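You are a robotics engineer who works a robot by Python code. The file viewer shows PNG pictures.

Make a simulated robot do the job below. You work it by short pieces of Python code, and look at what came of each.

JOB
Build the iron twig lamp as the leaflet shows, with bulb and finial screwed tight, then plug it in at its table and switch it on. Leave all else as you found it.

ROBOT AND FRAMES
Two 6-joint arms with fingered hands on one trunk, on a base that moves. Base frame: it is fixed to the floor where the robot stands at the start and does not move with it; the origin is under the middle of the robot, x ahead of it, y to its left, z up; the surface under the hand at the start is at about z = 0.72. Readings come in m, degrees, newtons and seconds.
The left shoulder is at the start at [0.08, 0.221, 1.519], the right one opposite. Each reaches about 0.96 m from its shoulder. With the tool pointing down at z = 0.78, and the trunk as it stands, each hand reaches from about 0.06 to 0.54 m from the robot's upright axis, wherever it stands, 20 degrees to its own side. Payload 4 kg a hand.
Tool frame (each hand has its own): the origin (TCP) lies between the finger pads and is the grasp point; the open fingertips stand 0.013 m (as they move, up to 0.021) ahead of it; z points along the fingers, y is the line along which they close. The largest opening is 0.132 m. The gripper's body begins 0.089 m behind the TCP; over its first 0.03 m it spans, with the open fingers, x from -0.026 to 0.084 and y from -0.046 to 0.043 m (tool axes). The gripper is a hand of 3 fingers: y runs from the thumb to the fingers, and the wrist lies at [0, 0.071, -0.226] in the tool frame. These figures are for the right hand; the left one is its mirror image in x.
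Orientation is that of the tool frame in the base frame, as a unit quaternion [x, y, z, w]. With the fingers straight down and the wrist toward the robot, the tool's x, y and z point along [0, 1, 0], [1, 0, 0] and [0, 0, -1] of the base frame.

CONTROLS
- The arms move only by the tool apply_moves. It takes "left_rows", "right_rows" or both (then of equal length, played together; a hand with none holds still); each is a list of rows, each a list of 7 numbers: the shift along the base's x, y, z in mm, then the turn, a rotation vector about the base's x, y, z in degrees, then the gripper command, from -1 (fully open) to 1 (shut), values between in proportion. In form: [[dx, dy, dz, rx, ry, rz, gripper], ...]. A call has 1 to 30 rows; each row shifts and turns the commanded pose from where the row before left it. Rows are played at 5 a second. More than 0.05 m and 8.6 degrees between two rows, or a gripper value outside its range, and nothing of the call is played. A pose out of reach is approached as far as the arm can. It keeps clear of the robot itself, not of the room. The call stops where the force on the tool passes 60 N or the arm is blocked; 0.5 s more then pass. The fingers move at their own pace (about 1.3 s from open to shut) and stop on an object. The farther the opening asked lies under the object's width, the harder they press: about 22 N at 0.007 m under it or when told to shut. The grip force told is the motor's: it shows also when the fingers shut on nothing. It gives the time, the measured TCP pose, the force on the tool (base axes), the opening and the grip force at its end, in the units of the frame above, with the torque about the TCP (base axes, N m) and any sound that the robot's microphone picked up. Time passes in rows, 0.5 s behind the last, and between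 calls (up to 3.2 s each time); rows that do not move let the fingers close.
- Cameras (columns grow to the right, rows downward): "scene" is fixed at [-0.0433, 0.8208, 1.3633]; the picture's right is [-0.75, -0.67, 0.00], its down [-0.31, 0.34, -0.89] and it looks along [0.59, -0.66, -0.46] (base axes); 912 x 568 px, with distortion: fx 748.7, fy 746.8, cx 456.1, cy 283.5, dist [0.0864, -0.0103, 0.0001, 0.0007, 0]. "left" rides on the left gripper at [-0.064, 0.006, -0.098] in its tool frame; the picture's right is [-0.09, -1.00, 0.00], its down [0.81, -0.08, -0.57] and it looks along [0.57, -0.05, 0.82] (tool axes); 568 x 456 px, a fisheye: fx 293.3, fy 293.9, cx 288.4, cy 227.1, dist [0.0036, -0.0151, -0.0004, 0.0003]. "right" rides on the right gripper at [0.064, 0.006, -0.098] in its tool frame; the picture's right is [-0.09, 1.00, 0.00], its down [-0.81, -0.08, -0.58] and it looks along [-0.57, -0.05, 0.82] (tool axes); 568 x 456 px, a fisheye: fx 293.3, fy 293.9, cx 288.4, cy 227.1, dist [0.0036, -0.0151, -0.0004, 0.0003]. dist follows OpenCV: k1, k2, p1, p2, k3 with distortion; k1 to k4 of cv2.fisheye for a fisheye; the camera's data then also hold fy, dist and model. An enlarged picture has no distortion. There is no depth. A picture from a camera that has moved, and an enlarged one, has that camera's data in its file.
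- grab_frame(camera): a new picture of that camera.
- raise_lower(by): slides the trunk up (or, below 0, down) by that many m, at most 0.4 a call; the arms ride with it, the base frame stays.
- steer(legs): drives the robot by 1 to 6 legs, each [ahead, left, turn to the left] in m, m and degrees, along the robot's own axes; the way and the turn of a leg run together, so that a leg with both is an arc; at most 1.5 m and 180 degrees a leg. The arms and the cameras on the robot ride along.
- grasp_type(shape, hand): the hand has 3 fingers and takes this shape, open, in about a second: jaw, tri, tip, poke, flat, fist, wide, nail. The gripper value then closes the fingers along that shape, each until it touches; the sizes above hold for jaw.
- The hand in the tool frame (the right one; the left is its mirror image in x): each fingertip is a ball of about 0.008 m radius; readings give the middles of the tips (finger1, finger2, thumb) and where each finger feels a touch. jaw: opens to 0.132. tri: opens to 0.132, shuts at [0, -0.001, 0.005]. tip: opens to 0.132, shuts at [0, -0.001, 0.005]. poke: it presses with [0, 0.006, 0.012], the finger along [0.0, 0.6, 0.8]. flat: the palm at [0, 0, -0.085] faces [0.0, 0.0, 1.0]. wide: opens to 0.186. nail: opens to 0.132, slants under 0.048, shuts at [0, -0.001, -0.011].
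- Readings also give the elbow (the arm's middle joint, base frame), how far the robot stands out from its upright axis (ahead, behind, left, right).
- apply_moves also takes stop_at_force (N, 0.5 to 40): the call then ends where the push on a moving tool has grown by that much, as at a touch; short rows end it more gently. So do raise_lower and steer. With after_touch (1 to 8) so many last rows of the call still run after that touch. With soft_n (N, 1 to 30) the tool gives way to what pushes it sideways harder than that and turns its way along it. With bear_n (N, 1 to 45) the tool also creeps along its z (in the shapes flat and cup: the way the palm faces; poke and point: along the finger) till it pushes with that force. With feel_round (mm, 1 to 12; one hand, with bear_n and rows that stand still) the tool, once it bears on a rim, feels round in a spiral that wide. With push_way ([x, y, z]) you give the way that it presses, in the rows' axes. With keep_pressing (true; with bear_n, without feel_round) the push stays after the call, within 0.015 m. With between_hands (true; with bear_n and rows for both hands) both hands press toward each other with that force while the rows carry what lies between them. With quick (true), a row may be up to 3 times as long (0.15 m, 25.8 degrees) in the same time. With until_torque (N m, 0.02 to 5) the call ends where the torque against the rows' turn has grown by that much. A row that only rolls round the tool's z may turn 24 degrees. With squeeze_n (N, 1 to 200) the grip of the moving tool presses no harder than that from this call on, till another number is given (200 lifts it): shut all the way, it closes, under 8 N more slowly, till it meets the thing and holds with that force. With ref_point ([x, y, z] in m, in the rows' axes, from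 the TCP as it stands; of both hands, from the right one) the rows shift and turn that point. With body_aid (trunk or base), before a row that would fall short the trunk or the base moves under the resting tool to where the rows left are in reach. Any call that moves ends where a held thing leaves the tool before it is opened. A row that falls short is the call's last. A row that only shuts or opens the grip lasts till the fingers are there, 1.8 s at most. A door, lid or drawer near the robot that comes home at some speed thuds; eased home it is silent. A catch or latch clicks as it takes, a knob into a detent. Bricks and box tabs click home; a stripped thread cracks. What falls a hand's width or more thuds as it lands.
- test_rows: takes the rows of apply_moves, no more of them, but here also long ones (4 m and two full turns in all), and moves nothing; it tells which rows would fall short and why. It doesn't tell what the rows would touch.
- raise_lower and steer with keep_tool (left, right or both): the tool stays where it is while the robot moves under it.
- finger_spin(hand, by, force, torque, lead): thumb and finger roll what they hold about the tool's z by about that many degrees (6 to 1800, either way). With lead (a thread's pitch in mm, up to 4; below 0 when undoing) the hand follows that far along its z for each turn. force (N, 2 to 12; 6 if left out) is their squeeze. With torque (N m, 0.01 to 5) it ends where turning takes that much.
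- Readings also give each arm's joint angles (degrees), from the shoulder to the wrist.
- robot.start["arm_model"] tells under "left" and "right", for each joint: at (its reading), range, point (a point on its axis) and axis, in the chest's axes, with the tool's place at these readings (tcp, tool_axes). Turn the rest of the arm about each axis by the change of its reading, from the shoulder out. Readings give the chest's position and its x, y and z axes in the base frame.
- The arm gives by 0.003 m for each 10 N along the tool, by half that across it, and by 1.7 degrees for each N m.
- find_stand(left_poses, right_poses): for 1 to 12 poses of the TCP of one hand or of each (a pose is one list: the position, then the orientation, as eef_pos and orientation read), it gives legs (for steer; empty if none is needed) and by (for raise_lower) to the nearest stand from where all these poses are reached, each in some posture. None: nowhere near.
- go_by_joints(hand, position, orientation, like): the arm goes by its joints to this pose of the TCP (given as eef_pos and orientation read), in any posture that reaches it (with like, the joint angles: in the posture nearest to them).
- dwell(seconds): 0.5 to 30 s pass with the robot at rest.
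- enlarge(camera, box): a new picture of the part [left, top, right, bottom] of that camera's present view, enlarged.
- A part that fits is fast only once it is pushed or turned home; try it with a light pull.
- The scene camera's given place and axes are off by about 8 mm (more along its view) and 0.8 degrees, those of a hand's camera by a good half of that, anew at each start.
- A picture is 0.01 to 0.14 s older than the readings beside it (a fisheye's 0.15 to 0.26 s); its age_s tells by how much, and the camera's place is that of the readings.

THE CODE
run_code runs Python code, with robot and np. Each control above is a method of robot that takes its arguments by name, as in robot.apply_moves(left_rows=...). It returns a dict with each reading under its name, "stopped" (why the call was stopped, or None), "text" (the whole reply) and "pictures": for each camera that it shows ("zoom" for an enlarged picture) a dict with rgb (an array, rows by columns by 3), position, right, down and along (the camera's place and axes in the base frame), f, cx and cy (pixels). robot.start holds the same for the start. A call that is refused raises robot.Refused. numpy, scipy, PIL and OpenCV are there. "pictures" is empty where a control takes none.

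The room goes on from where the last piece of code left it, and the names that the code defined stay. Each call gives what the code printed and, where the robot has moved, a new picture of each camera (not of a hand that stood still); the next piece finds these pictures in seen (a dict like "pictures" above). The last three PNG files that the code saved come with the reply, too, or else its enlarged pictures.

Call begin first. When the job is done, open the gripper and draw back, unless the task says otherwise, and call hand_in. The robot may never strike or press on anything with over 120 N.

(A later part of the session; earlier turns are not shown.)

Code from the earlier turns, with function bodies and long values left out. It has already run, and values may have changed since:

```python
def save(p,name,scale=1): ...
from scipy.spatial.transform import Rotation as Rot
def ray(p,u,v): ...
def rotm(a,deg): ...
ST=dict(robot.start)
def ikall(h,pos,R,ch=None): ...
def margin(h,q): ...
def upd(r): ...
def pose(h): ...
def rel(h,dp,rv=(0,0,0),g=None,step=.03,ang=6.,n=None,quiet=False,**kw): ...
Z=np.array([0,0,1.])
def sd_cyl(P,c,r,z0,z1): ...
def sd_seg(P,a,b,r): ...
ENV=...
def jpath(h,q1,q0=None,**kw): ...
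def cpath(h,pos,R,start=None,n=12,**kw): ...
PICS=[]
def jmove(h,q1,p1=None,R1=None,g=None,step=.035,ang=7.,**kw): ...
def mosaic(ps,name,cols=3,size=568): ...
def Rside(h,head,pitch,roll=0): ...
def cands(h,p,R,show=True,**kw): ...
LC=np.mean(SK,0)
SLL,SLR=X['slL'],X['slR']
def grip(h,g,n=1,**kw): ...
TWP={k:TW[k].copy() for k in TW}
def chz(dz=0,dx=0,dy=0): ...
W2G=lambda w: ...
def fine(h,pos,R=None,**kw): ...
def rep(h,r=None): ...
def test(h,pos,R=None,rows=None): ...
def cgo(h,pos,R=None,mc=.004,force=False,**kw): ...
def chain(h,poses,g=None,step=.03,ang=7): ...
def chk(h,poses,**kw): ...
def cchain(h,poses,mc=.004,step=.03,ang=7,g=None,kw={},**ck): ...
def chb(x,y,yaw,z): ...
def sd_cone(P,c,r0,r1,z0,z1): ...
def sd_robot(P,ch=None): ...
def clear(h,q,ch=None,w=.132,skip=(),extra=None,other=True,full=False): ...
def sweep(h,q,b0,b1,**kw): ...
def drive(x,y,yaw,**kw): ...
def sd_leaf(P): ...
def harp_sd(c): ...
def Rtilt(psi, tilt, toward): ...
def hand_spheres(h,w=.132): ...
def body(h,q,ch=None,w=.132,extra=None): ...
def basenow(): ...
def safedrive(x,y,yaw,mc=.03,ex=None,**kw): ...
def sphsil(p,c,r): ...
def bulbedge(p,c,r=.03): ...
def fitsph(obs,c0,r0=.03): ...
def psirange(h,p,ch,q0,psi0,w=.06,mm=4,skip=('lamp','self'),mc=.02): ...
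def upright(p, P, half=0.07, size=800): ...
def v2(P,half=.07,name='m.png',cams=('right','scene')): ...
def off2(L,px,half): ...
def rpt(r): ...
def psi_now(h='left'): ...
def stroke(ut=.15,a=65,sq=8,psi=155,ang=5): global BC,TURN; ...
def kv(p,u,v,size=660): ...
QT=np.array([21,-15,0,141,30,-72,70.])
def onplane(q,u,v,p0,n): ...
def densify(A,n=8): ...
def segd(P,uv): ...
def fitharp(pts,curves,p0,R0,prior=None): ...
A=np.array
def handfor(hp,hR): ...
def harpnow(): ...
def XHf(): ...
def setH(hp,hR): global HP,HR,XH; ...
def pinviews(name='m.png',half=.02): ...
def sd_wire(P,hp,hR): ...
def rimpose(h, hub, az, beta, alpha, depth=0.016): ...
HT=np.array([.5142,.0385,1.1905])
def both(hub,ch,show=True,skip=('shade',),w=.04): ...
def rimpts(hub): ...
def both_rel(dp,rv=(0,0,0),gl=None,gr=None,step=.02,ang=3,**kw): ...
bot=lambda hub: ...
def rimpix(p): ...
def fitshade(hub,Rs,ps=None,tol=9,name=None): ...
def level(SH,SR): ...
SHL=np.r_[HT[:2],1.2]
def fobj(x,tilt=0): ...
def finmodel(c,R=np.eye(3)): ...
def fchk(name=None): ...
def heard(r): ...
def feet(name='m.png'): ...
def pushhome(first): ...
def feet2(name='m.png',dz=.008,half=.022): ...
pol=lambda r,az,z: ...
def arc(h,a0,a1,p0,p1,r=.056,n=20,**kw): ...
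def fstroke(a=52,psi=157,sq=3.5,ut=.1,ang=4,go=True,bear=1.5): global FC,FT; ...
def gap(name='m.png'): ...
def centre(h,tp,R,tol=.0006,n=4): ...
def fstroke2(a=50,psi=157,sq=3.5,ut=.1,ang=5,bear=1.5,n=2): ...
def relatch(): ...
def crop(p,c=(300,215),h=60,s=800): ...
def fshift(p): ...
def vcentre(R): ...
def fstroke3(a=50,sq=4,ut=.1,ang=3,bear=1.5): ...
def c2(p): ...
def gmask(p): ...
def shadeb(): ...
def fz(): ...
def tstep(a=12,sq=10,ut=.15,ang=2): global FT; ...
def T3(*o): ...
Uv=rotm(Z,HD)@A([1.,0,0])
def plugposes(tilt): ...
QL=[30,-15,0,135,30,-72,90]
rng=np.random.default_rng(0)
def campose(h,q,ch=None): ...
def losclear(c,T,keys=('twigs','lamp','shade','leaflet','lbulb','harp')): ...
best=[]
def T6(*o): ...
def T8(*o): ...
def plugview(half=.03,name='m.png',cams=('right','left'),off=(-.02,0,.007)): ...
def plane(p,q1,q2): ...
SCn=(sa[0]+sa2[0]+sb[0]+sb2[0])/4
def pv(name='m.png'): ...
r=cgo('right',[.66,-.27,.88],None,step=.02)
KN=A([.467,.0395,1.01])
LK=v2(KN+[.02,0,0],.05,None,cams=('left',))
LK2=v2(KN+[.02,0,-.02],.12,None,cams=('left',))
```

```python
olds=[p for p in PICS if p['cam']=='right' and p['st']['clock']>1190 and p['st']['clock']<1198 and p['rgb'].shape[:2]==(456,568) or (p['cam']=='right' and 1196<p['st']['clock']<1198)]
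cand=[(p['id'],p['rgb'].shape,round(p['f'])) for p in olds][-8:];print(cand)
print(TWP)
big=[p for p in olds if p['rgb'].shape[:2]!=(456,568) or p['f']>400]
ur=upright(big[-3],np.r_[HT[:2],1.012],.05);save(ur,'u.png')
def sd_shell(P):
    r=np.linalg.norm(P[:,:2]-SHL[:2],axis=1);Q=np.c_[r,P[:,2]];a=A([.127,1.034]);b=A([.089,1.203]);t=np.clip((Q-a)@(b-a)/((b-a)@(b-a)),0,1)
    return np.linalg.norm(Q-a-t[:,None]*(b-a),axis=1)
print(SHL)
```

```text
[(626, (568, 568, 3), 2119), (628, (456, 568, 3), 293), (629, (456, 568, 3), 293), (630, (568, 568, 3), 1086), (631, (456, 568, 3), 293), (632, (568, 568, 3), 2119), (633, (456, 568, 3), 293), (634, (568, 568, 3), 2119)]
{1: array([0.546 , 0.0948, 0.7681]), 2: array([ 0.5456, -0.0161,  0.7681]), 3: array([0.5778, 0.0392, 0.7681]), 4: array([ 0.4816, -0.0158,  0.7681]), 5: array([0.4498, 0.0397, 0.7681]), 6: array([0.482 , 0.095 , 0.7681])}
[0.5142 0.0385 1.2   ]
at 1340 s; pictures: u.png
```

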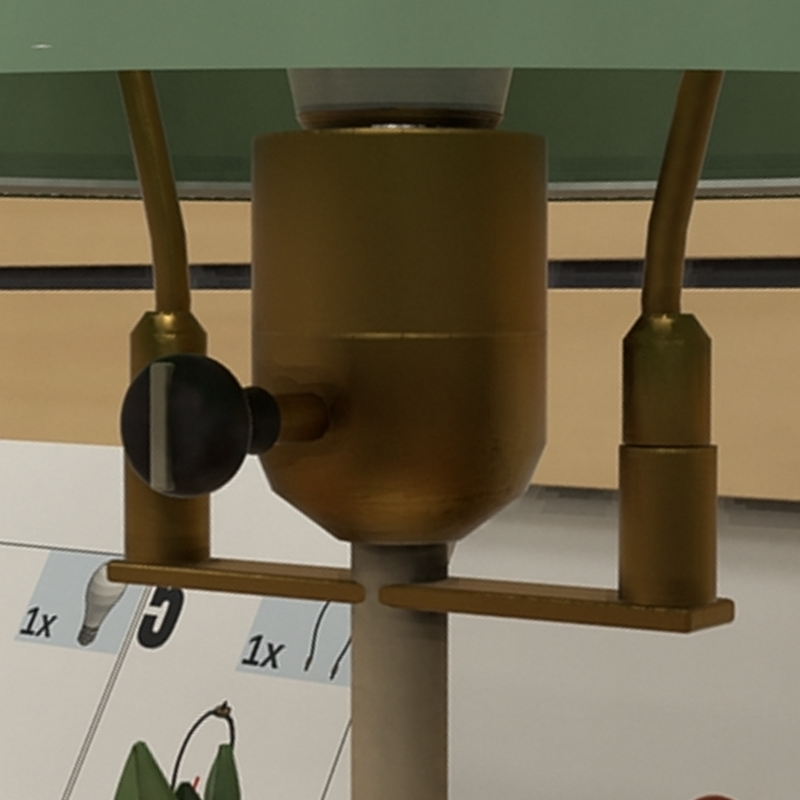

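```python
k=T8((ur,185,425),(LK[0],509,395));print(k,T8((ur,258,421),(LK[0],428,384)))
KN=k[0].copy();KN[1]=(KN[1]+.0395)/2;print(KN)
ENV['shade']=sd_shell
ax=(SLL-SLR)/np.linalg.norm(SLL-SLR);KA=-np.cross(Z,ax);KA[2]=0;print(KA)
def lamp2(P):
    return np.min([sd_cyl(P,LC,.007,.72,1.),sd_cyl(P,LC,.019,.995,1.045),sd_seg(P,np.r_[LC[:2],.997]+ax*.038,np.r_[LC[:2],.997]-ax*.038,.013)],0)
def handclear(h,p,R,w=.016):
    S=hand_spheres(h,w);P=S[:,:3]@R.T+p
    return {k:round(float((f(P)-S[:,3]).min()),4) for k,f in (('shade',sd_shell),('twigs',ENV['twigs']),('lamp',lamp2))}
GP=A([0,.002,.005])
def kpose(h,pitch,head,roll,th=0):
    R=rotm(KA,th)@Rside(h,head,-pitch,roll);return KN-R@GP,R
out=[]
for pitch in (10,14,18,22,26):
  for head in(-10,0,10):
    for roll in (0,180):
      good=[]
      for th in range(-70,71,5):
        c=handclear('right',*kpose('right',pitch,head,roll,th));good.append((th,min(c.values()),min(c,key=c.get)))
      g=[t for t,c,_ in good if c>.004]
      print(pitch,head,roll,(min(g),max(g),len(g)) if g else None,[(t,round(c*1000),n[0]) for t,c,n in good if t%20==0])
```

```text
(array([0.4712, 0.0382, 1.0116]), [1.0, 1.0]) (array([0.4821, 0.0366, 1.0119]), [1.3, 1.3])
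[0.4712 0.0389 1.0116]
[ 1.     -0.0039  0.    ]
10 -10 0 (-10, 20, 7) [(-60, -10, 't'), (-40, -6, 's'), (-20, 1, 's'), (0, 11, 's'), (20, 5, 's'), (40, -8, 's'), (60, -9, 's')]
10 -10 180 (-25, 5, 7) [(-60, -19, 't'), (-40, -5, 't'), (-20, 9, 's'), (0, 12, 's'), (20, -3, 's'), (40, -8, 's'), (60, -9, 's')]
10 0 0 (-10, 20, 7) [(-60, -6, 's'), (-40, -6, 's'), (-20, -2, 's'), (0, 11, 's'), (20, 7, 's'), (40, -4, 's'), (60, -12, 't')]
10 0 180 (-20, 10, 7) [(-60, -12, 't'), (-40, -4, 's'), (-20, 6, 's'), (0, 11, 's'), (20, -2, 's'), (40, -5, 's'), (60, -6, 's')]
10 10 0 (-10, 25, 8) [(-60, -10, 's'), (-40, -8, 's'), (-20, -3, 's'), (0, 12, 's'), (20, 9, 's'), (40, -4, 't'), (60, -19, 't')]
10 10 180 (-20, 10, 7) [(-60, -9, 's'), (-40, -9, 's'), (-20, 5, 's'), (0, 11, 's'), (20, 1, 's'), (40, -6, 's'), (60, -9, 't')]
14 -10 0 (-20, 25, 10) [(-60, -13, 't'), (-40, -4, 's'), (-20, 5, 's'), (0, 15, 's'), (20, 9, 's'), (40, -7, 's'), (60, -9, 's')]
14 -10 180 (-25, 15, 9) [(-60, -21, 't'), (-40, -8, 't'), (-20, 9, 't'), (0, 12, 'l'), (20, 1, 's'), (40, -8, 's'), (60, -10, 's')]
14 0 0 (-15, 25, 9) [(-60, -7, 't'), (-40, -4, 's'), (-20, 2, 's'), (0, 15, 'l'), (20, 10, 't'), (40, -5, 't'), (60, -14, 't')]
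14 0 180 (-25, 15, 9) [(-60, -14, 't'), (-40, -6, 't'), (-20, 10, 't'), (0, 14, 'l'), (20, 2, 's'), (40, -4, 's'), (60, -7, 't')]
14 10 0 (-15, 25, 9) [(-60, -10, 's'), (-40, -8, 's'), (-20, 1, 's'), (0, 12, 'l'), (20, 10, 't'), (40, -7, 't'), (60, -21, 't')]
14 10 180 (-25, 20, 10) [(-60, -9, 's'), (-40, -8, 's'), (-20, 9, 's'), (0, 15, 's'), (20, 5, 's'), (40, -4, 's'), (60, -12, 't')]
18 -10 0 (-30, 25, 12) [(-60, -16, 't'), (-40, -1, 's'), (-20, 8, 's'), (0, 16, 'l'), (20, 9, 't'), (40, -3, 's'), (60, -9, 's')]
18 -10 180 (-20, 20, 9) [(-60, -22, 't'), (-40, -11, 't'), (-20, 7, 't'), (0, 11, 'l'), (20, 4, 's'), (40, -8, 's'), (60, -11, 's')]
18 0 0 (-20, 20, 9) [(-60, -10, 't'), (-40, -4, 's'), (-20, 6, 's'), (0, 14, 'l'), (20, 8, 't'), (40, -8, 't'), (60, -16, 't')]
18 0 180 (-20, 20, 9) [(-60, -16, 't'), (-40, -9, 't'), (-20, 7, 't'), (0, 14, 'l'), (20, 6, 's'), (40, -4, 's'), (60, -9, 't')]
18 10 0 (-20, 20, 9) [(-60, -11, 's'), (-40, -9, 's'), (-20, 4, 's'), (0, 12, 'l'), (20, 8, 't'), (40, -10, 't'), (60, -22, 't')]
18 10 180 (-25, 30, 12) [(-60, -10, 's'), (-40, -4, 's'), (-20, 8, 't'), (0, 16, 'l'), (20, 8, 's'), (40, 0, 's'), (60, -15, 't')]
22 -10 0 (-30, 20, 11) [(-60, -19, 't'), (-40, -3, 't'), (-20, 10, 's'), (0, 16, 'l'), (20, 5, 't'), (40, -6, 't'), (60, -10, 's')]
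22 -10 180 (-20, 25, 10) [(-60, -23, 't'), (-40, -14, 't'), (-20, 4, 't'), (0, 10, 't'), (20, 8, 's'), (40, -5, 's'), (60, -11, 's')]
22 0 0 (-25, 20, 10) [(-60, -12, 't'), (-40, -2, 's'), (-20, 10, 's'), (0, 13, 'l'), (20, 5, 't'), (40, -11, 't'), (60, -18, 't')]
22 0 180 (-15, 25, 9) [(-60, -18, 't'), (-40, -12, 't'), (-20, 4, 't'), (0, 9, 't'), (20, 10, 's'), (40, -2, 's'), (60, -12, 't')]
22 10 0 (-25, 20, 10) [(-60, -11, 's'), (-40, -5, 's'), (-20, 8, 's'), (0, 11, 'l'), (20, 6, 't'), (40, -13, 't'), (60, -24, 't')]
22 10 180 (-20, 30, 11) [(-60, -10, 's'), (-40, -7, 't'), (-20, 4, 't'), (0, 9, 't'), (20, 10, 's'), (40, -1, 't'), (60, -18, 't')]
26 -10 0 (-25, 15, 9) [(-60, -22, 't'), (-40, -5, 't'), (-20, 11, 't'), (0, 15, 'l'), (20, 2, 't'), (40, -10, 't'), (60, -11, 't')]
26 -10 180 (5, 25, 5) [(-60, -24, 't'), (-40, -17, 't'), (-20, 2, 't'), (0, 2, 't'), (20, 11, 'l'), (40, -1, 's'), (60, -10, 's')]
26 0 0 (-25, 15, 9) [(-60, -14, 't'), (-40, -4, 't'), (-20, 13, 't'), (0, 13, 'l'), (20, 2, 't'), (40, -14, 't'), (60, -19, 't')]
26 0 180 (-15, 30, 7) [(-60, -19, 't'), (-40, -15, 't'), (-20, 1, 't'), (0, 2, 't'), (20, 13, 's'), (40, -3, 't'), (60, -14, 't')]
26 10 0 (-30, 15, 10) [(-60, -10, 's'), (-40, -1, 's'), (-20, 11, 'l'), (0, 10, 'l'), (20, 4, 't'), (40, -16, 't'), (60, -25, 't')]
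26 10 180 (-15, 30, 7) [(-60, -11, 's'), (-40, -10, 't'), (-20, 1, 't'), (0, 2, 't'), (20, 9, 't'), (40, -4, 't'), (60, -21, 't')]
at 1340 s; pictures: none, as the robot has not moved
```

```python
res=[]
for (pitch,head,roll) in ((20,-5,0),(20,5,0)):
  p0,R0=kpose('right',pitch,head,roll,-28);p1,R1=kpose('right',pitch,head,roll,30);pm,Rm=kpose('right',pitch,head,roll,0)
  for bx in (-.16,-.1,-.04):
    for by in (-.05,.08,.2,.3):
      for cz in (1.3,1.42,1.55):
        ch=chb(bx,by,0,cz)
        for q in ikall('right',pm,Rm,ch):
            if margin('right',q)<8 or q[1]>25:continue
            c1=clear('right',q,ch=ch,w=.016,skip=('lamp','shade','twigs','harp','lbulb'),other=False)
            if c1[0]<.02:continue
            cs=[cpath('right',p,R,start=q,n=4,ch=ch,w=.016,skip=('lamp','shade','twigs','harp','lbulb'),other=False) for p,R in((p0,R0),(p1,R1),(pm-Rm[:,2]*.0-KA*.12,Rm))]
            if not all(c['ok'] for c in cs):continue
            res.append((min(c['margin'] for c in cs),head,bx,by,cz,q.round().astype(int).tolist(),min(c['clear'] for c in cs),max(c['jump'] for c in cs)))
res.sort(key=lambda x:-x[0])
for x in res[:25]:print(x)
```

```text
(np.float64(50.2), -5, -0.16, -0.05, 1.42, [-38, 10, 0, 65, 2, 30, 75], (0.159, 'table'), 21)
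(np.float64(47.5), -5, -0.1, -0.05, 1.42, [-44, 2, 0, 74, 14, 29, 63], (0.116, 'self'), 7)
(np.float64(42.5), -5, -0.16, -0.05, 1.3, [-38, 6, 0, 90, 8, 9, 69], (0.159, 'table'), 69)
(np.float64(42.0), -5, -0.1, 0.08, 1.42, [-26, -9, 0, 86, -22, 30, 99], (0.119, 'self'), 17)
(np.float64(40.4), -5, -0.04, 0.2, 1.55, [-3, -10, 0, 62, -38, 62, 107], (0.142, 'self'), 7)
(np.float64(40.2), -5, -0.1, 0.2, 1.55, [-2, -1, 0, 53, -38, 63, 107], (0.159, 'table'), 7)
(np.float64(40.2), -5, -0.04, 0.08, 1.55, [-31, -5, 0, 57, -6, 54, 82], (0.061, 'self'), 9)
(np.float64(39.2), -5, -0.16, 0.08, 1.42, [-21, -1, 0, 78, -29, 32, 106], (0.159, 'table'), 15)
(np.float64(36.7), -5, -0.04, -0.05, 1.42, [-51, -4, 0, 81, 27, 31, 50], (0.056, 'self'), 26)
(np.float64(36.4), -5, -0.04, 0.08, 1.42, [-31, -17, 0, 93, -10, 29, 87], (0.061, 'self'), 19)
(np.float64(35.5), -5, -0.1, 0.2, 1.42, [-2, -14, 0, 90, -52, 44, 129], (0.159, 'table'), 9)
(np.float64(34.6), -5, -0.16, 0.2, 1.42, [-2, -5, 0, 82, -52, 44, 130], (0.159, 'table'), 9)
(np.float64(32.3), -5, -0.1, 0.3, 1.55, [18, 1, 0, 50, -55, 74, 118], (0.159, 'table'), 7)
(np.float64(31.5), 5, -0.16, 0.3, 1.3, [20, -2, 0, 100, 103, -66, -11], (0.136, 'table'), 8)
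(np.float64(31.1), 5, -0.04, 0.08, 1.55, [-22, -6, 0, 58, -28, 58, 99], (0.089, 'self'), 9)
(np.float64(29.0), -5, -0.16, 0.3, 1.3, [15, -6, 0, 103, 103, -51, -15], (0.159, 'table'), 8)
(np.float64(28.6), 5, -0.04, 0.2, 1.55, [7, -9, 0, 60, -54, 73, 118], (0.136, 'table'), 8)
(np.float64(28.4), -5, -0.1, 0.08, 1.55, [-26, 4, 0, 47, -13, 56, 87], (0.119, 'self'), 7)
(np.float64(28.1), -5, -0.16, 0.3, 1.42, [15, -3, 0, 80, -63, 58, 141], (0.159, 'table'), 7)
(np.float64(27.9), 5, -0.04, 0.2, 1.42, [7, -20, 0, 96, -63, 61, 140], (0.136, 'table'), 9)
(np.float64(27.4), -5, -0.04, 0.2, 1.42, [-3, -22, 0, 97, -49, 45, 126], (0.142, 'self'), 10)
(np.float64(26.8), -5, -0.1, 0.3, 1.42, [18, -11, 0, 88, -64, 61, 143], (0.159, 'table'), 8)
(np.float64(26.6), 5, -0.1, 0.3, 1.3, [24, -11, 0, 108, 103, -70, -11], (0.136, 'table'), 8)
(np.float64(26.2), 5, -0.04, 0.08, 1.42, [-22, -18, 0, 94, -41, 38, 118], (0.089, 'self'), 13)
(np.float64(25.8), -5, -0.04, 0.3, 1.42, [23, -20, 0, 95, -66, 66, 143], (0.159, 'table'), 8)
at 1340 s; pictures: none, as the robot has not moved
```

```python
for pitch,head in((20,5),(20,0),(22,5),(18,8)):
    print(pitch,head,[(th,)+tuple(round(v*1000) for v in handclear('left',*kpose('left',pitch,head,0,th)).values()) for th in range(-40,41,10)])
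res=[];SK_=('lamp','shade','twigs','harp','lbulb')
for (pitch,head,roll) in ((20,5,0),):
  p0,R0=kpose('left',pitch,head,roll,-30);p1,R1=kpose('left',pitch,head,roll,33);pm,Rm=kpose('left',pitch,head,roll,0)
  for bx in (-.15,-.1):
    for by in (-.22,-.17,-.12):
      for cz in (1.2,1.25,1.3,1.35):
        ch=chb(bx,by,0,cz)
        for q in ikall('left',pm,Rm,ch):
            if margin('left',q)<8 or q[5]>0:continue
            c1=clear('left',q,ch=ch,w=.016,skip=SK_,other=False)
            if c1[0]<.02:continue
            cs=[cpath('left',p,R,start=q,n=4,ch=ch,w=.016,skip=SK_,other=False) for p,R in((p0,R0),(p1,R1),(pm-KA*.12,Rm))]
            if not all(c['ok'] for c in cs):continue
            res.append((min(c['margin'] for c in cs),head,bx,by,cz,q.round().astype(int).tolist(),min(c['clear'] for c in cs),max(c['jump'] for c in cs),[c['q'].round().astype(int).tolist() for c in cs]))
res.sort(key=lambda x:-x[0])
for x in res[:12]:print(x)
```

```text
20 5 [(-40, 0, -8, 12), (-30, 7, -2, 13), (-20, 16, 6, 13), (-10, 22, 14, 14), (0, 21, 21, 14), (10, 14, 25, 15), (20, 9, 19, 16), (30, 4, 9, 16), (40, -2, 0, 16)]
20 0 [(-40, 1, -10, 11), (-30, 8, -3, 12), (-20, 16, 5, 12), (-10, 22, 14, 13), (0, 22, 22, 13), (10, 15, 27, 14), (20, 8, 19, 14), (30, 1, 10, 15), (40, -3, 2, 15)]
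22 5 [(-40, 1, -10, 12), (-30, 8, -4, 12), (-20, 17, 4, 13), (-10, 23, 12, 14), (0, 22, 20, 14), (10, 16, 23, 15), (20, 10, 17, 15), (30, 6, 8, 16), (40, 0, -1, 16)]
18 8 [(-40, -2, -4, 14), (-30, 4, 1, 14), (-20, 13, 8, 14), (-10, 21, 15, 15), (0, 19, 22, 16), (10, 13, 24, 16), (20, 8, 18, 16), (30, 3, 11, 16), (40, -2, 2, 15)]
(np.float64(28.0), 5, -0.15, -0.22, 1.3, [15, -7, 0, 105, 103, -51, -15], (0.16, 'table'), 8, [[7, -8, 0, 104, 134, -40, -18], [21, -5, 0, 109, 76, -62, -20], [23, -25, 0, 119, 105, -60, -17]])
(np.float64(24.8), 5, -0.1, -0.22, 1.35, [18, -14, 0, 103, 109, -56, -25], (0.16, 'table'), 8, [[9, -15, 0, 101, 139, -48, -26], [24, -12, 0, 108, 81, -64, -30], [30, -31, 0, 114, 109, -69, -26]])
(np.float64(24.3), 5, -0.15, -0.22, 1.35, [15, -7, 0, 96, 109, -54, -25], (0.16, 'table'), 8, [[7, -8, 0, 95, 140, -46, -26], [21, -5, 0, 101, 80, -61, -29], [23, -24, 0, 110, 109, -62, -26]])
(np.float64(23.8), 5, -0.1, -0.22, 1.3, [18, -14, 0, 111, 104, -54, -15], (0.16, 'table'), 8, [[9, -16, 0, 110, 133, -42, -18], [24, -12, 0, 116, 77, -66, -21], [30, -32, 0, 123, 106, -67, -18]])
(np.float64(22.6), 5, -0.15, -0.17, 1.3, [7, -9, 0, 106, 104, -43, -18], (0.16, 'table'), 10, [[-1, -9, 0, 104, 141, -34, -29], [13, -7, 0, 111, 73, -55, -18], [11, -27, 0, 120, 107, -48, -22]])
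(np.float64(21.5), 5, -0.1, -0.17, 1.3, [8, -16, 0, 113, 105, -44, -19], (0.16, 'table'), 11, [[-2, -16, 0, 111, 142, -35, -30], [15, -15, 0, 118, 74, -57, -19], [14, -35, 0, 125, 109, -52, -25]])
(np.float64(19.9), 5, -0.15, -0.22, 1.25, [15, -6, 0, 112, 96, -50, -5], (0.16, 'table'), 8, [[7, -8, 0, 112, 125, -35, -7], [21, -3, 0, 116, 72, -65, -11], [23, -24, 0, 127, 100, -58, -7]])
(np.float64(18.4), 5, -0.15, -0.17, 1.25, [7, -8, 0, 114, 95, -42, -6], (0.16, 'table'), 11, [[-1, -8, 0, 112, 132, -28, -18], [13, -5, 0, 118, 67, -58, -8], [11, -27, 0, 129, 100, -46, -11]])
(np.float64(18.0), 5, -0.15, -0.12, 1.25, [-2, -8, 0, 114, 93, -33, -7], (0.16, 'table'), 15, [[-10, -8, 0, 111, 143, -22, -32], [4, -6, 0, 119, 62, -51, -4], [-3, -27, 0, 129, 100, -33, -15]])
(np.float64(16.3), 5, -0.15, -0.17, 1.35, [7, -8, 0, 97, 112, -46, -29], (0.16, 'table'), 9, [[-2, -8, 0, 95, 148, -41, -37], [13, -8, 0, 103, 79, -53, -28], [11, -26, 0, 112, 114, -51, -32]])
(np.float64(15.5), 5, -0.1, -0.17, 1.35, [8, -16, 0, 104, 112, -47, -30], (0.16, 'table'), 10, [[-2, -16, 0, 102, 148, -41, -38], [15, -15, 0, 110, 80, -55, -29], [14, -34, 0, 116, 114, -55, -34]])
(np.float64(15.4), 5, -0.1, -0.22, 1.25, [18, -14, 0, 119, 97, -52, -5], (0.16, 'table'), 8, [[9, -16, 0, 118, 125, -36, -7], [24, -10, 0, 123, 74, -68, -12], [30, -32, 0, 132, 102, -65, -9]])
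at 1340 s; pictures: none, as the robot has not moved
```

```python
ENV['plug']=lambda P:sd_cyl(P,A([.785,-.235,0]),.035,.76,.85)
c=jpath('left',QL,w=.04);print(c);assert c[0]>.045
r=jmove('left',QL)
c=jpath('right',QT,w=.055);print(c);assert c[0]>.04
r=jmove('right',QT)
r=safedrive(-.15,-.2,0);print(heard(r))
dz=1.32-ST['chest position'][2]
for h in('left','right'):
    c=min(clear(h,ST[h+'_joint angles'],ch=chz(dz*t),w=ST[h+'_width'],other=False) for t in np.linspace(0,1,4));print(h,c);assert c[0]>.04
r=upd(robot.raise_lower(by=float(dz)));rpt(r);rep('left');rep('right');print(basenow())
```

```text
(0.062, 'leaflet')
left p [0.5857 0.364  0.9872] z [ 0.495  0.507 -0.705] F [0.0, -0.8, -0.3] T [0.0, -0.01, -0.01] w 0.0411 g 0.1 q [30, -16, 0, 136, 30, -72, 90] stop: 
(0.082, 'plug')
right p [ 0.6272 -0.4016  1.0638] z [ 0.752 -0.487 -0.445] F [-0.4, -0.1, 0.2] T [-0.01, 0.01, 0.01] w 0.0549 g 0.1 q [22, -16, 0, 142, 31, -72, 70] stop: 
left (0.053, 'shade')
right (0.186, 'table2')
drive None [-0.1586, -0.19, -0.6] [-0.1559, -0.192, 1.3811]
[]
left (0.089, 'shade')
right (0.128, 'table2')
left p [0.3079 0.2142 0.9254] z [ 0.505  0.5   -0.704] F [0.4, 0.2, -0.6] T [0.04, 0.03, 0.0] w 0.0411 g 0.0 q [30, -16, 0, 136, 31, -72, 89] stop: 
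right p [ 0.3367 -0.5526  1.0035] z [ 0.742 -0.5   -0.447] F [-0.5, -0.1, -0.3] T [-0.01, 0.0, -0.01] w 0.0549 g 0.0 q [22, -16, 0, 142, 31, -72, 70] stop: 
[-0.1585, -0.19, -0.6, 1.3188]
at 1350 s; pictures: scene, right, left
```

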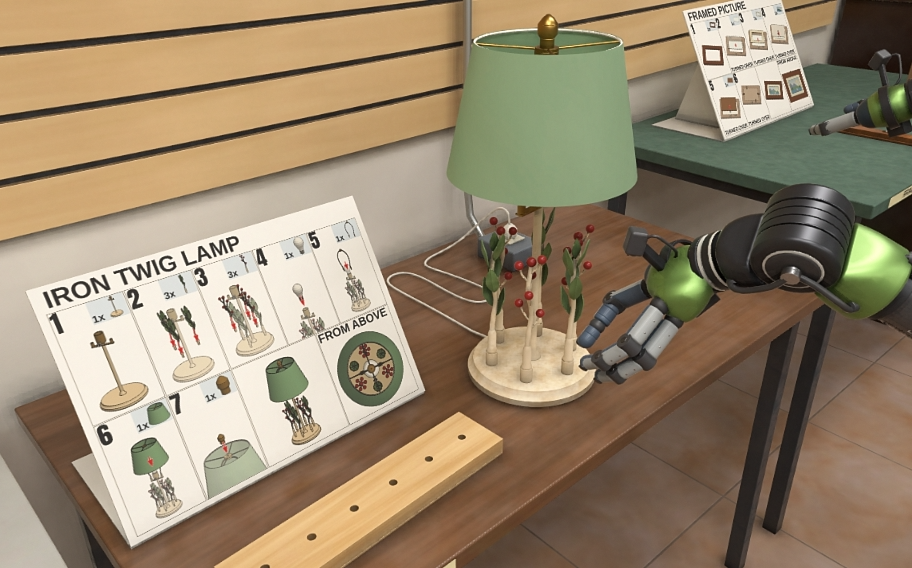

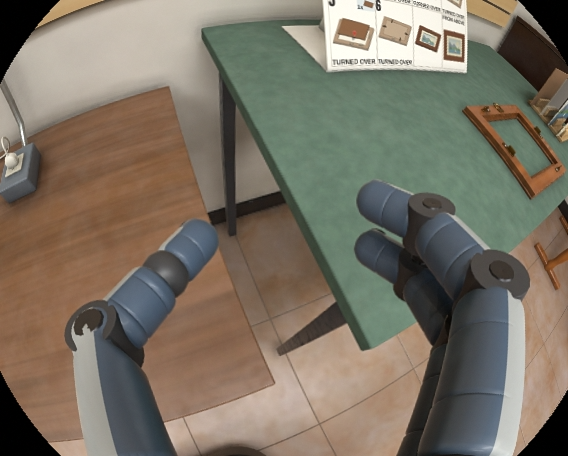

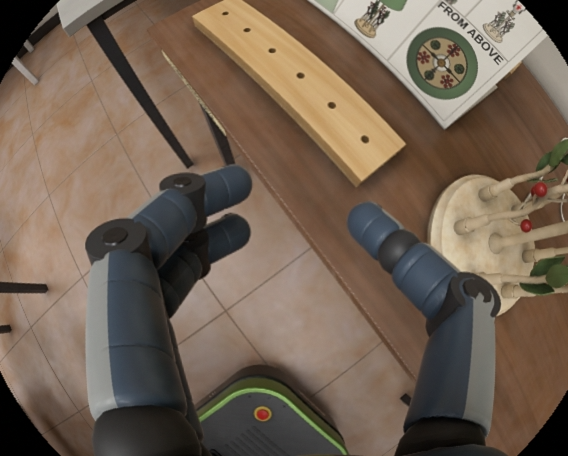

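```python
TH0=-22
pk,Rk=kpose('left',20,5,0,TH0)
k=[k for k in cands('left',pk-KA*.13,Rk,w=.04) if k['q'][5]<0][0];c=jpath('left',k['q'],w=.04);print(c);assert c[0]>.025
r=jmove('left',k['q'],k['p'],k['R'],g=W2G(.036))
best=[]
for i in range(40000):
    q=A([rng.uniform(-30,30),rng.uniform(-10,50),0,rng.uniform(20,130),rng.uniform(30,160),rng.uniform(-108,-20),rng.uniform(-120,120)])
    c,Rc,p,R=campose('right',q)
    if not(.40<c[0]<.52 and -.38<c[1]<-.15 and .95<c[2]<1.015):continue
    d=(KN-c);D=np.linalg.norm(d);v=Rc.T@d/D
    if v[2]<.72 or v[1]>-.2:continue
    cl=clear('right',q,w=.09,other=False)
    if cl[0]<.05:continue
    best.append((round(D,3),q.round(),c.round(3),v.round(2),cl))
best.sort(key=lambda x:x[0]);print(len(best))
for b in best[:10]:print(b,jpath('right',b[1],w=.09))
LK=v2(KN,.05,'m.png',cams=('left',))
```

```text
[  8. -28.   0. 116. 132. -46. -27.] (0.038, 'shade') 31 116
   [  8. -28.   0. 116. -48.  46. 153.] (0.038, 'shade') 19 118
(0.021, 'shade')
Traceback (most recent call last):
  File "code269", line 3, in <module>
    k=[k for k in cands('left',pk-KA*.13,Rk,w=.04) if k['q'][5]<0][0];c=jpath('left',k['q'],w=.04);print(c);assert c[0]>.025
                                                                                                                   ^^^^^^^^^
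AssertionError
at 1350 s; pictures: none, as the robot has not moved
```

```python
k=[k for k in cands('left',pk-KA*.16+[0,0,-.02],Rk,w=.04) if k['q'][5]<0][0];c=jpath('left',k['q'],w=.04);print(c);assert c[0]>.03
r=jmove('left',k['q'],k['p'],k['R'],g=W2G(.036))
best=[]
for i in range(40000):
    q=A([rng.uniform(-30,30),rng.uniform(-10,50),0,rng.uniform(20,130),rng.uniform(30,160),rng.uniform(-108,-20),rng.uniform(-120,120)])
    c,Rc,p,R=campose('right',q)
    if not(.40<c[0]<.52 and -.38<c[1]<-.15 and .95<c[2]<1.015):continue
    d=(KN-c);D=np.linalg.norm(d);v=Rc.T@d/D
    if v[2]<.72 or v[1]>-.2:continue
    cl=clear('right',q,w=.09,other=False)
    if cl[0]<.05:continue
    best.append((round(D,3),q.round(),c.round(3),v.round(2),cl))
best.sort(key=lambda x:x[0]);print(len(best))
for b in best[:10]:print(b,jpath('right',b[1],w=.09))
LK=v2(KN,.05,'m.png',cams=('left',))
```

```text
[ 10. -32.   0. 115. 134. -51. -30.] (0.073, 'shade') 30 120
   [ 10. -32.   0. 115. -46.  51. 150.] (0.073, 'shade') 22 123
(0.047, 'shade')
left p [0.3619 0.039  0.9544] z [ 0.963 -0.005 -0.268] F [0.8, 0.8, -1.0] T [-0.03, -0.01, 0.0] w 0.0357 g 0.0 q [21, -23, 0, 126, 77, -63, 36] stop: 
    > left hand out of reach, approached as far as the arm can: row 10 (row 10: the arm would meet the robot's body; short by 0.013 m and 4.0 degrees)
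left hand out of reach, approached as far as the arm can: row 10 (row 10: the arm would meet the robot's body; short by 0.013 m and 4.0 degrees)
38
(np.float64(0.239), array([-18.,   7.,   0.,  83., 134., -75.,  51.]), array([ 0.401, -0.189,  1.005]), array([ 0.04, -0.54,  0.84]), (0.057, 'shade')) (0.055, 'shade')
(np.float64(0.244), array([ -9.,  22.,   0.,  66., 131., -88.,  94.]), array([ 0.475, -0.204,  0.99 ]), array([-0.09, -0.67,  0.73]), (0.058, 'shade')) (0.056, 'shade')
(np.float64(0.258), array([-12.,  10.,   0.,  73., 123., -84.,  49.]), array([ 0.417, -0.207,  0.954]), array([-0.3 , -0.56,  0.77]), (0.073, 'twigs')) (0.07, 'arm')
(np.float64(0.264), array([-15.,  13.,   0.,  65., 133., -89.,  20.]), array([ 0.41 , -0.214,  0.968]), array([-0.11, -0.35,  0.93]), (0.054, 'twigs')) (0.054, 'shade')
(np.float64(0.268), array([ -9.,  11.,   0.,  77., 131., -76.,  90.]), array([ 0.444, -0.224,  0.964]), array([-0.19, -0.58,  0.8 ]), (0.062, 'shade')) (0.062, 'shade')
(np.float64(0.279), array([ -9.,   8.,   0.,  84., 138., -62.,  98.]), array([ 0.449, -0.238,  0.981]), array([ 0.04, -0.54,  0.84]), (0.072, 'shade')) (0.073, 'shade')
(np.float64(0.295), array([  -3.,   22.,    0.,   60.,  106., -102.,   33.]), array([ 0.459, -0.253,  0.972]), array([-0.38, -0.54,  0.75]), (0.103, 'twigs')) (0.099, 'table2')
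(np.float64(0.3), array([ -2.,  32.,   0.,  70.,  58., -83., -94.]), array([ 0.446, -0.26 ,  0.994]), array([-0.1 , -0.51,  0.85]), (0.077, 'shade')) (0.08, 'shade')
(np.float64(0.301), array([ -6.,  17.,   0.,  62., 110., -91.,  -7.]), array([ 0.425, -0.257,  0.98 ]), array([-0.42, -0.28,  0.86]), (0.083, 'twigs')) (0.084, 'twigs')
(np.float64(0.316), array([ -6.,  19.,   0.,  62., 149., -74.,  92.]), array([ 0.509, -0.269,  0.954]), array([ 0.21, -0.39,  0.9 ]), (0.093, 'shade')) (0.091, 'shade')
at 1352 s; pictures: scene, left, m.png
```

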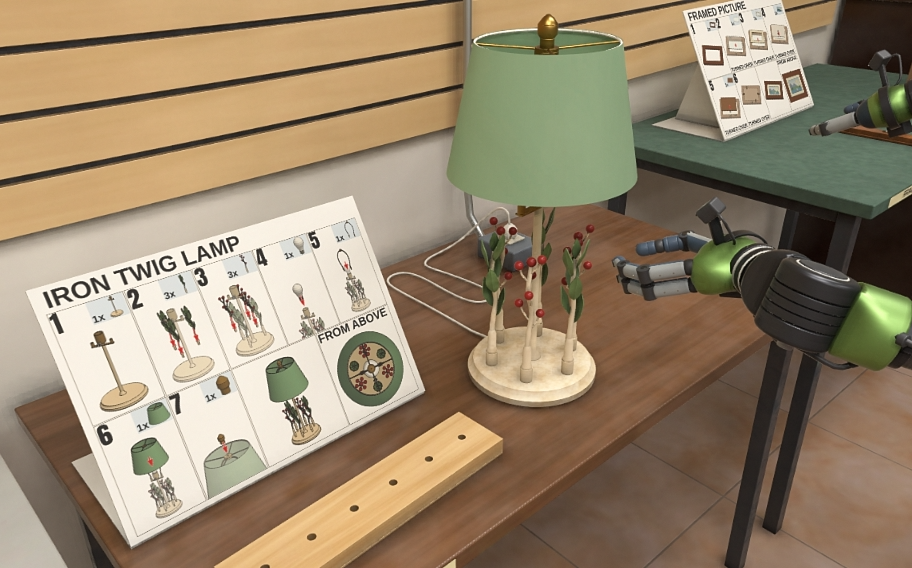

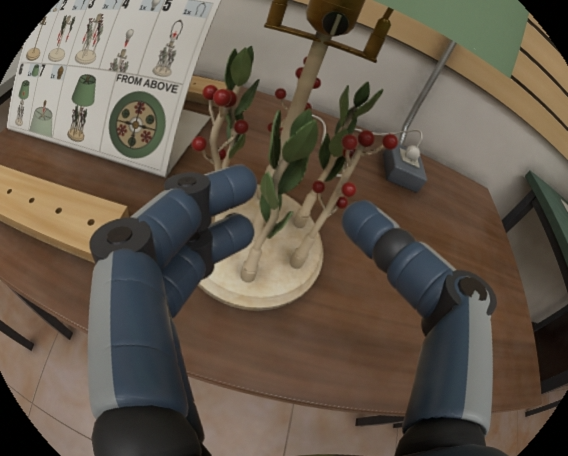

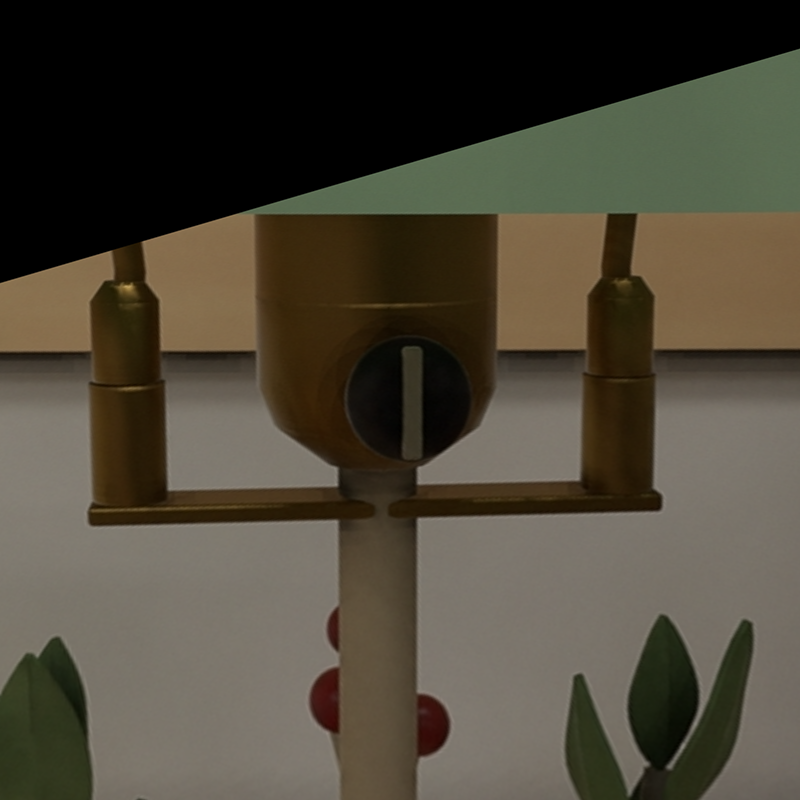

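```python
q=[-9,18,0,70,131,-84,90];c=jpath('right',q,w=.09);print(c,campose('right',q)[0]);assert c[0]>.045
r=jmove('right',q,g=W2G(.09))
pk,Rk=kpose('left',20,5,0,0)
print(pk,cpath('left',[.365,.04,.99],Rk,w=.036),test('left',[.365,.04,.99],Rk))
r=cgo('left',[.365,.04,.99],Rk,mc=.015,step=.01,ang=5)
LK=v2(KN,.04,'m.png',cams=('left','right'))
```

```text
(0.055, 'shade') [ 0.4667 -0.2101  0.9835]
right p [ 0.3973 -0.117   0.9993] z [-0.067  0.998  0.011] F [0.4, 1.0, -0.5] T [-0.01, 0.02, 0.01] w 0.0885 g 0.1 q [-9, 17, 0, 72, 131, -84, 91] stop: 
left hand would fall short: row 1, 2, 3, 4, 5 (row 1: the arm would meet the robot's body; short by 0.007 m and 7.0 degrees; another posture of the arm reaches the last pose; with body_aid the robot looks for a place from which the rows are in reach)
left fingertips at the last pose, as now bent (base frame): [[0.363, 0.065, 1.003], [0.371, 0.066, 0.981], [0.371, 0.013, 0.992]]
[0.4667 0.0365 1.0098] {'ok': True, 'clear': (0.032, 'shade'), 'margin': np.float64(21.8), 'jump': 5, 'q': array([ 16.4, -22.5,   0. , 110.9, 109.9, -54.4, -26.3])} False
  check {'ok': True, 'clear': (0.032, 'shade'), 'margin': np.float64(21.8), 'jump': 5, 'q': array([ 16.4, -22.5,   0. , 110.9, 109.9, -54.4, -26.3])}
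left hand would fall short: row 1, 2, 3, 4, 5 (row 1: the arm would meet the robot's body; short by 0.007 m and 7.0 degrees; another posture of the arm reaches the last pose; with body_aid the robot looks for a place from which the rows are in reach)
left fingertips at the last pose, as now bent (base frame): [[0.363, 0.065, 1.003], [0.371, 0.066, 0.981], [0.371, 0.013, 0.992]]
Traceback (most recent call last):
  File "code271", line 5, in <module>
    r=cgo('left',[.365,.04,.99],Rk,mc=.015,step=.01,ang=5)
  File "code37", line 13, in cgo
    if not test(h,pos,R):raise Exception('reach')
                         ^^^^^^^^^^^^^^^^^^^^^^^^
Exception: reach
at 1357 s; pictures: scene, right
```

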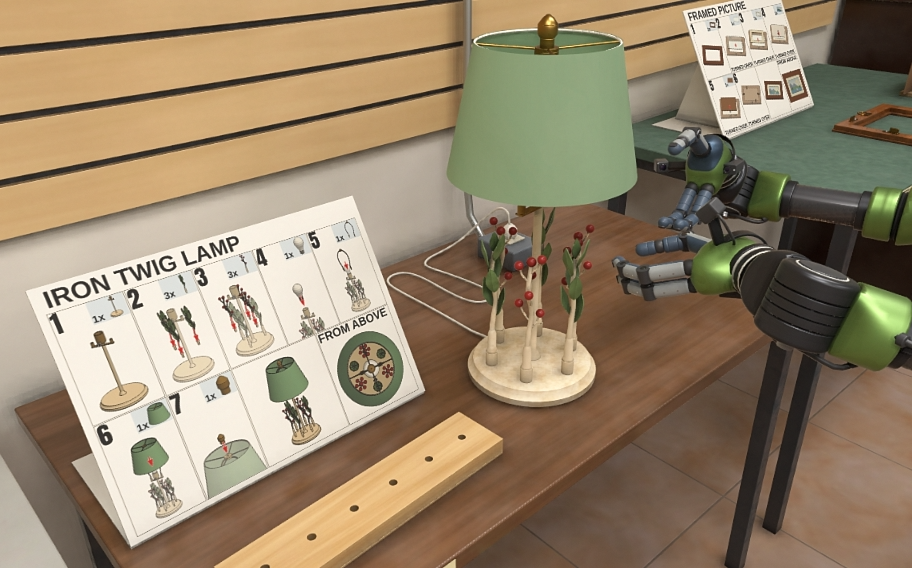

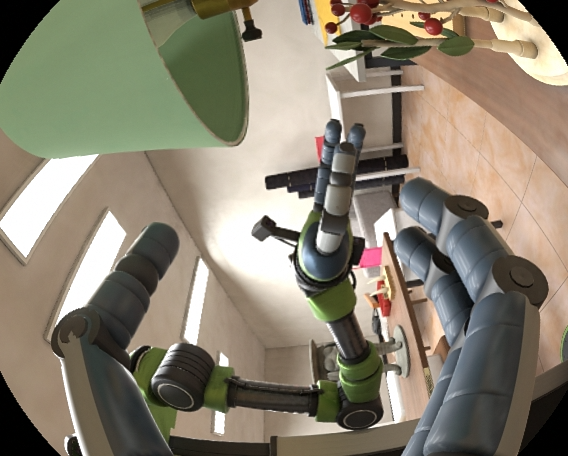

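```python
p0,R0=pose('left')
rv=Rot.from_matrix(Rk@R0.T).as_rotvec()
Rt=lambda t:Rot.from_rotvec(rv*t).as_matrix()@R0
for ws in ([([.385,.04,.975],Rt(.15)),([.39,.04,.99],Rt(.5)),([.395,.038,.995],Rk)],[([.385,.03,.975],Rt(.15)),([.39,.03,.99],Rt(.5)),([.40,.036,.998],Rk)]):
    ws=[(A(p),R) for p,R in ws]
    ok,out=chk('left',ws,w=.036);print(ok,out)
    rows=chain('left',ws,None,.012,5);t=robot.test_rows(left_rows=rows);print(t['text'][:400])
```

```text
True [((0.032, 'twigs'), [19.0, -20.0, 0.0, 124.0, 78.0, -58.0, 32.0]), ((0.026, 'shade'), [17.0, -21.0, 0.0, 120.0, 89.0, -53.0, 11.0]), ((0.018, 'shade'), [14.0, -18.0, 0.0, 109.0, 109.0, -52.0, -25.0])]
every row is in reach
left fingertips at the last pose, as now bent (base frame): [[0.393, 0.063, 1.008], [0.402, 0.064, 0.986], [0.401, 0.011, 0.997]]
True [((0.029, 'twigs'), [16.0, -20.0, 0.0, 125.0, 77.0, -56.0, 32.0]), ((0.026, 'shade'), [15.0, -21.0, 0.0, 120.0, 88.0, -50.0, 11.0]), ((0.016, 'shade'), [14.0, -18.0, 0.0, 109.0, 109.0, -51.0, -24.0])]
every row is in reach
left fingertips at the last pose, as now bent (base frame): [[0.398, 0.062, 1.011], [0.406, 0.062, 0.989], [0.406, 0.009, 1.0]]
at 1357 s; pictures: scene
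```

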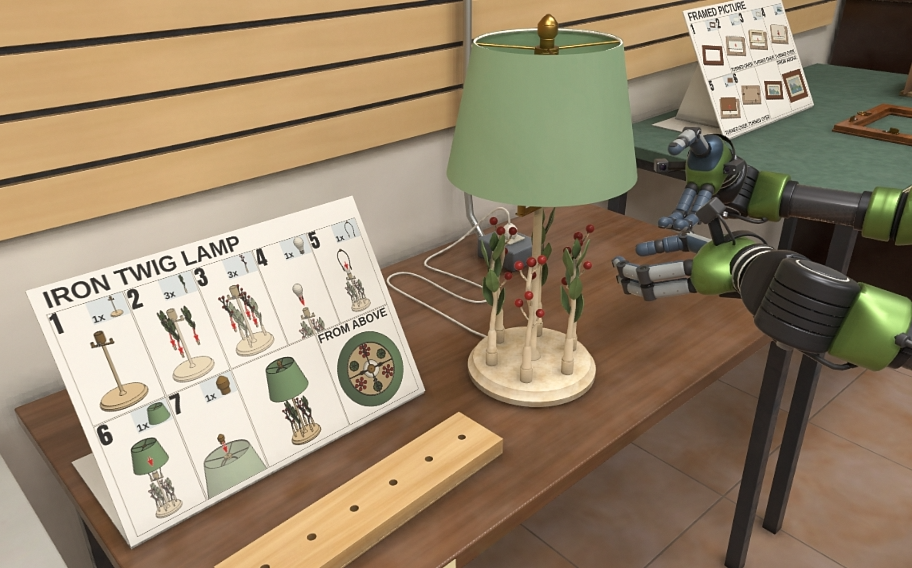

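```python
ws=[(A(p),R) for p,R in [([.385,.04,.975],Rt(.15)),([.39,.04,.988],Rt(.5)),([.395,.038,.992],Rk),(pk+[-.032,0,-.007],Rk)]]
r=cchain('left',ws,mc=.012,step=.008,ang=4,w=.036,kw=dict(stop_at_force=4));rpt(r)
LK=v2(KN,.03,None,cams=('left','right'));L3=v2(KN+[-.05,0,-.015],.1,None,cams=('right',))
mosaic(LK+L3,'m.png',3,660)
```

```text
check [((0.032, 'twigs'), [19.0, -20.0, 0.0, 124.0, 78.0, -58.0, 32.0]), ((0.028, 'shade'), [17.0, -21.0, 0.0, 120.0, 89.0, -53.0, 10.0]), ((0.021, 'shade'), [14.0, -18.0, 0.0, 108.0, 109.0, -52.0, -25.0]), ((0.019, 'shade'), [12.0, -12.0, 0.0, 105.0, 108.0, -49.0, -23.0])]
left p [0.4344 0.0358 1.0016] z [0.937 0.08  0.34 ] F [0.5, 0.3, -0.2] T [0.03, -0.01, -0.02] w 0.0357 g 0.1 q [12, -13, 0, 106, 108, -49, -22] stop: 
   >> left joints allow a turn about the tool's z of: [250.0, -60.0]
at 1362 s; pictures: scene, left, m.png
```

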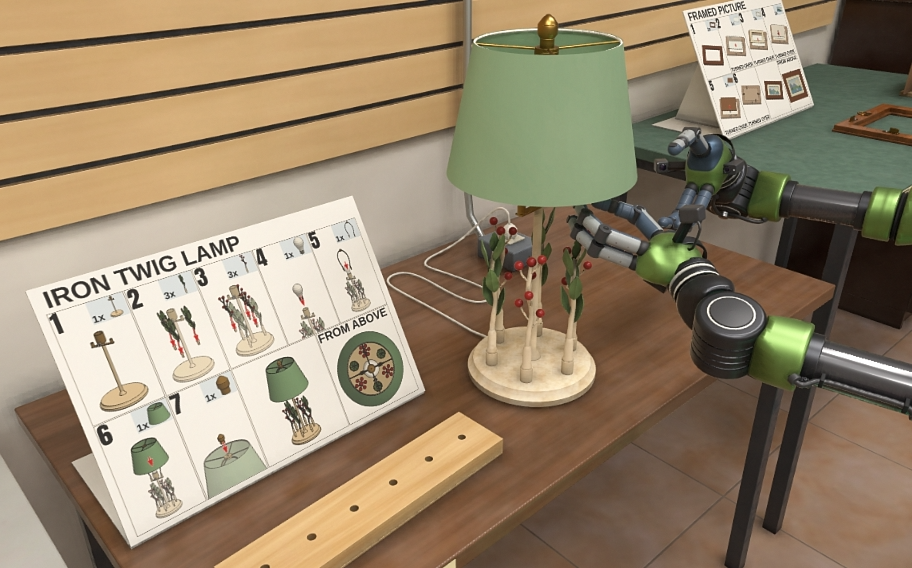

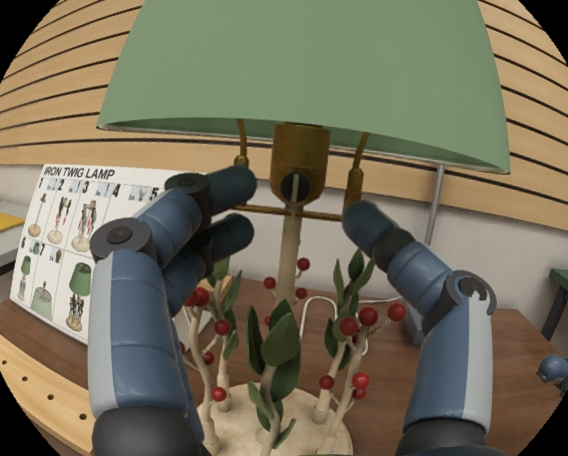

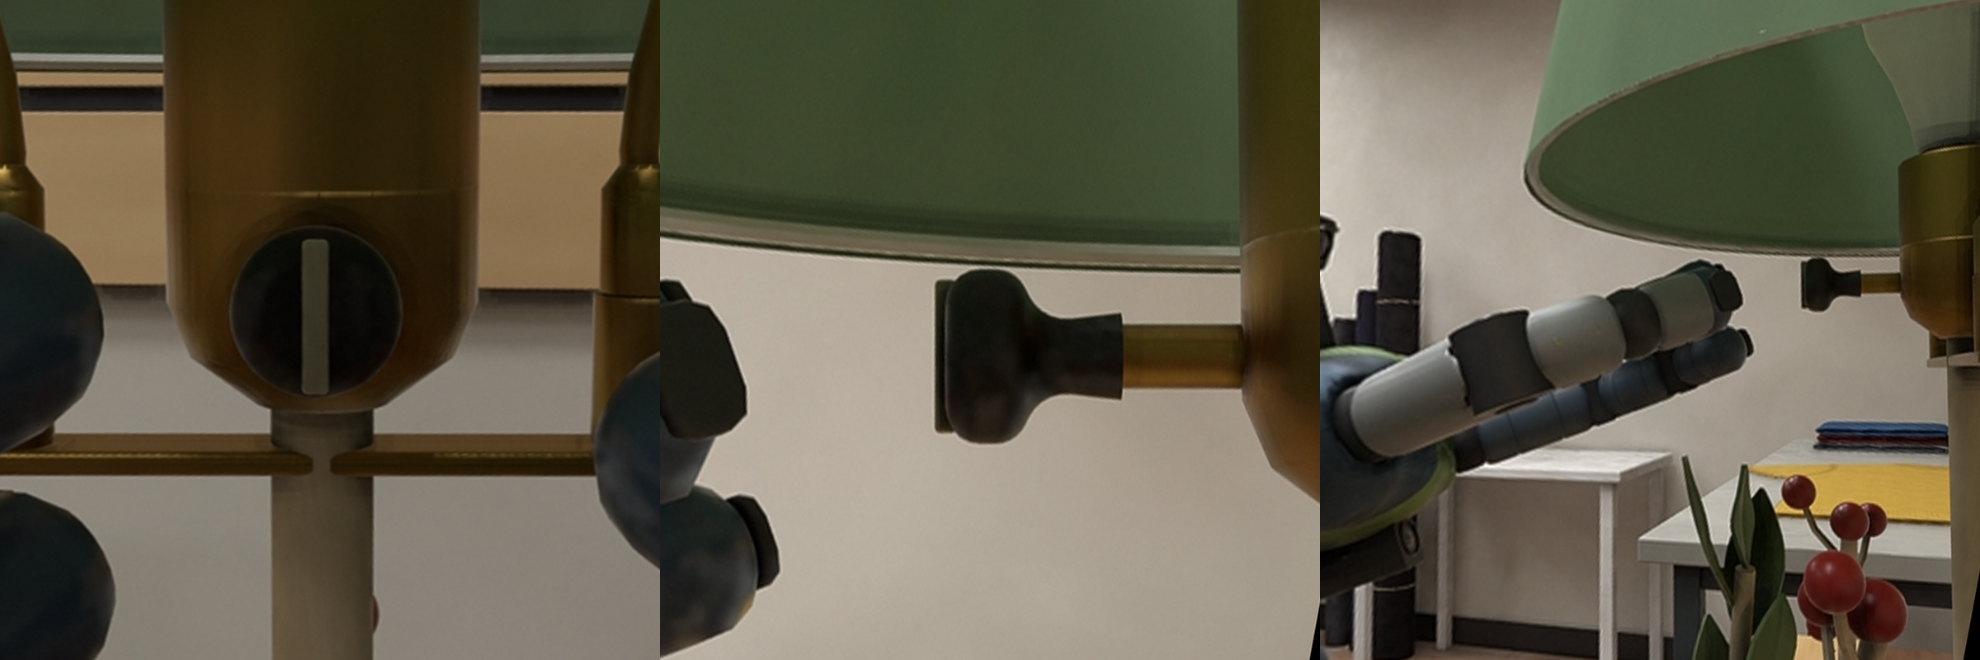

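```python
l_,r_=LK
kx=T6((l_,317,312),(r_,330,356));print(kx)
o,d=ray(*kv(l_,317,312,660));KN=o+d*(kx[0][0]-o[0])/d[0];print(KN)
GP=A([0,.0025,.005])
for th in(-28,-24,0,25,30,35):print(th,handclear('left',*kpose('left',18,6,0,th)),handclear('left',*kpose('left',18,6,0,th),w=.03))
pk,Rk=kpose('left',18,6,0,-24)
r=grip('left',W2G(.03),1)
r=cchain('left',[(pk+[-.028,0,-.003],Rk)],mc=-.001,step=.004,ang=4,w=.03,kw=dict(stop_at_force=3));rpt(r)
if not r['stopped']:r=fine('left',pk,Rk,step=.003,stop_at_force=2.5);rpt(r)
def kview(name='m.png'):
    LK=v2(KN,.03,None,cams=('left','right'));L3=v2(KN+[-.05,0,-.015],.1,None,cams=('right',))
    mosaic(LK+L3,name,3,660);return LK
LK=kview()
```

```text
(array([0.4715, 0.0402, 1.0112]), [1.9, 1.9])
[0.4715 0.04   1.0131]
-28 {'shade': 0.005, 'twigs': 0.0027, 'lamp': 0.0132} {'shade': 0.0044, 'twigs': 0.0032, 'lamp': 0.0155}
-24 {'shade': 0.0084, 'twigs': 0.0056, 'lamp': 0.0135} {'shade': 0.0079, 'twigs': 0.0061, 'lamp': 0.0159}
0 {'shade': 0.0176, 'twigs': 0.0237, 'lamp': 0.015} {'shade': 0.0172, 'twigs': 0.0246, 'lamp': 0.0185}
25 {'shade': 0.0039, 'twigs': 0.0157, 'lamp': 0.016} {'shade': 0.0035, 'twigs': 0.0163, 'lamp': 0.0181}
30 {'shade': 0.001, 'twigs': 0.0108, 'lamp': 0.0157} {'shade': 0.0005, 'twigs': 0.0115, 'lamp': 0.0176}
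35 {'shade': -0.0016, 'twigs': 0.0061, 'lamp': 0.0154} {'shade': -0.0022, 'twigs': 0.0067, 'lamp': 0.017}
  check [((0.001, 'shade'), [5.0, -13.0, 0.0, 106.0, 130.0, -39.0, -22.0])]
left p [0.4401 0.037  1.0099] z [0.945 0.218 0.242] F [-0.2, 0.8, -0.4] T [0.04, -0.01, -0.02] w 0.0302 g 0.1 q [5, -14, 0, 107, 130, -39, -22] stop: 
   >> left joints allow a turn about the tool's z of: [290.0, -30.0]
left p [0.466  0.0367 1.0121] z [0.948 0.212 0.236] F [-0.1, -0.7, -0.3] T [0.03, 0.01, 0.03] w 0.0302 g 0.0 q [5, -10, 0, 104, 129, -38, -20] stop: 
   >> left joints allow a turn about the tool's z of: [290.0, -30.0]
at 1368 s; pictures: scene, left, m.png
```

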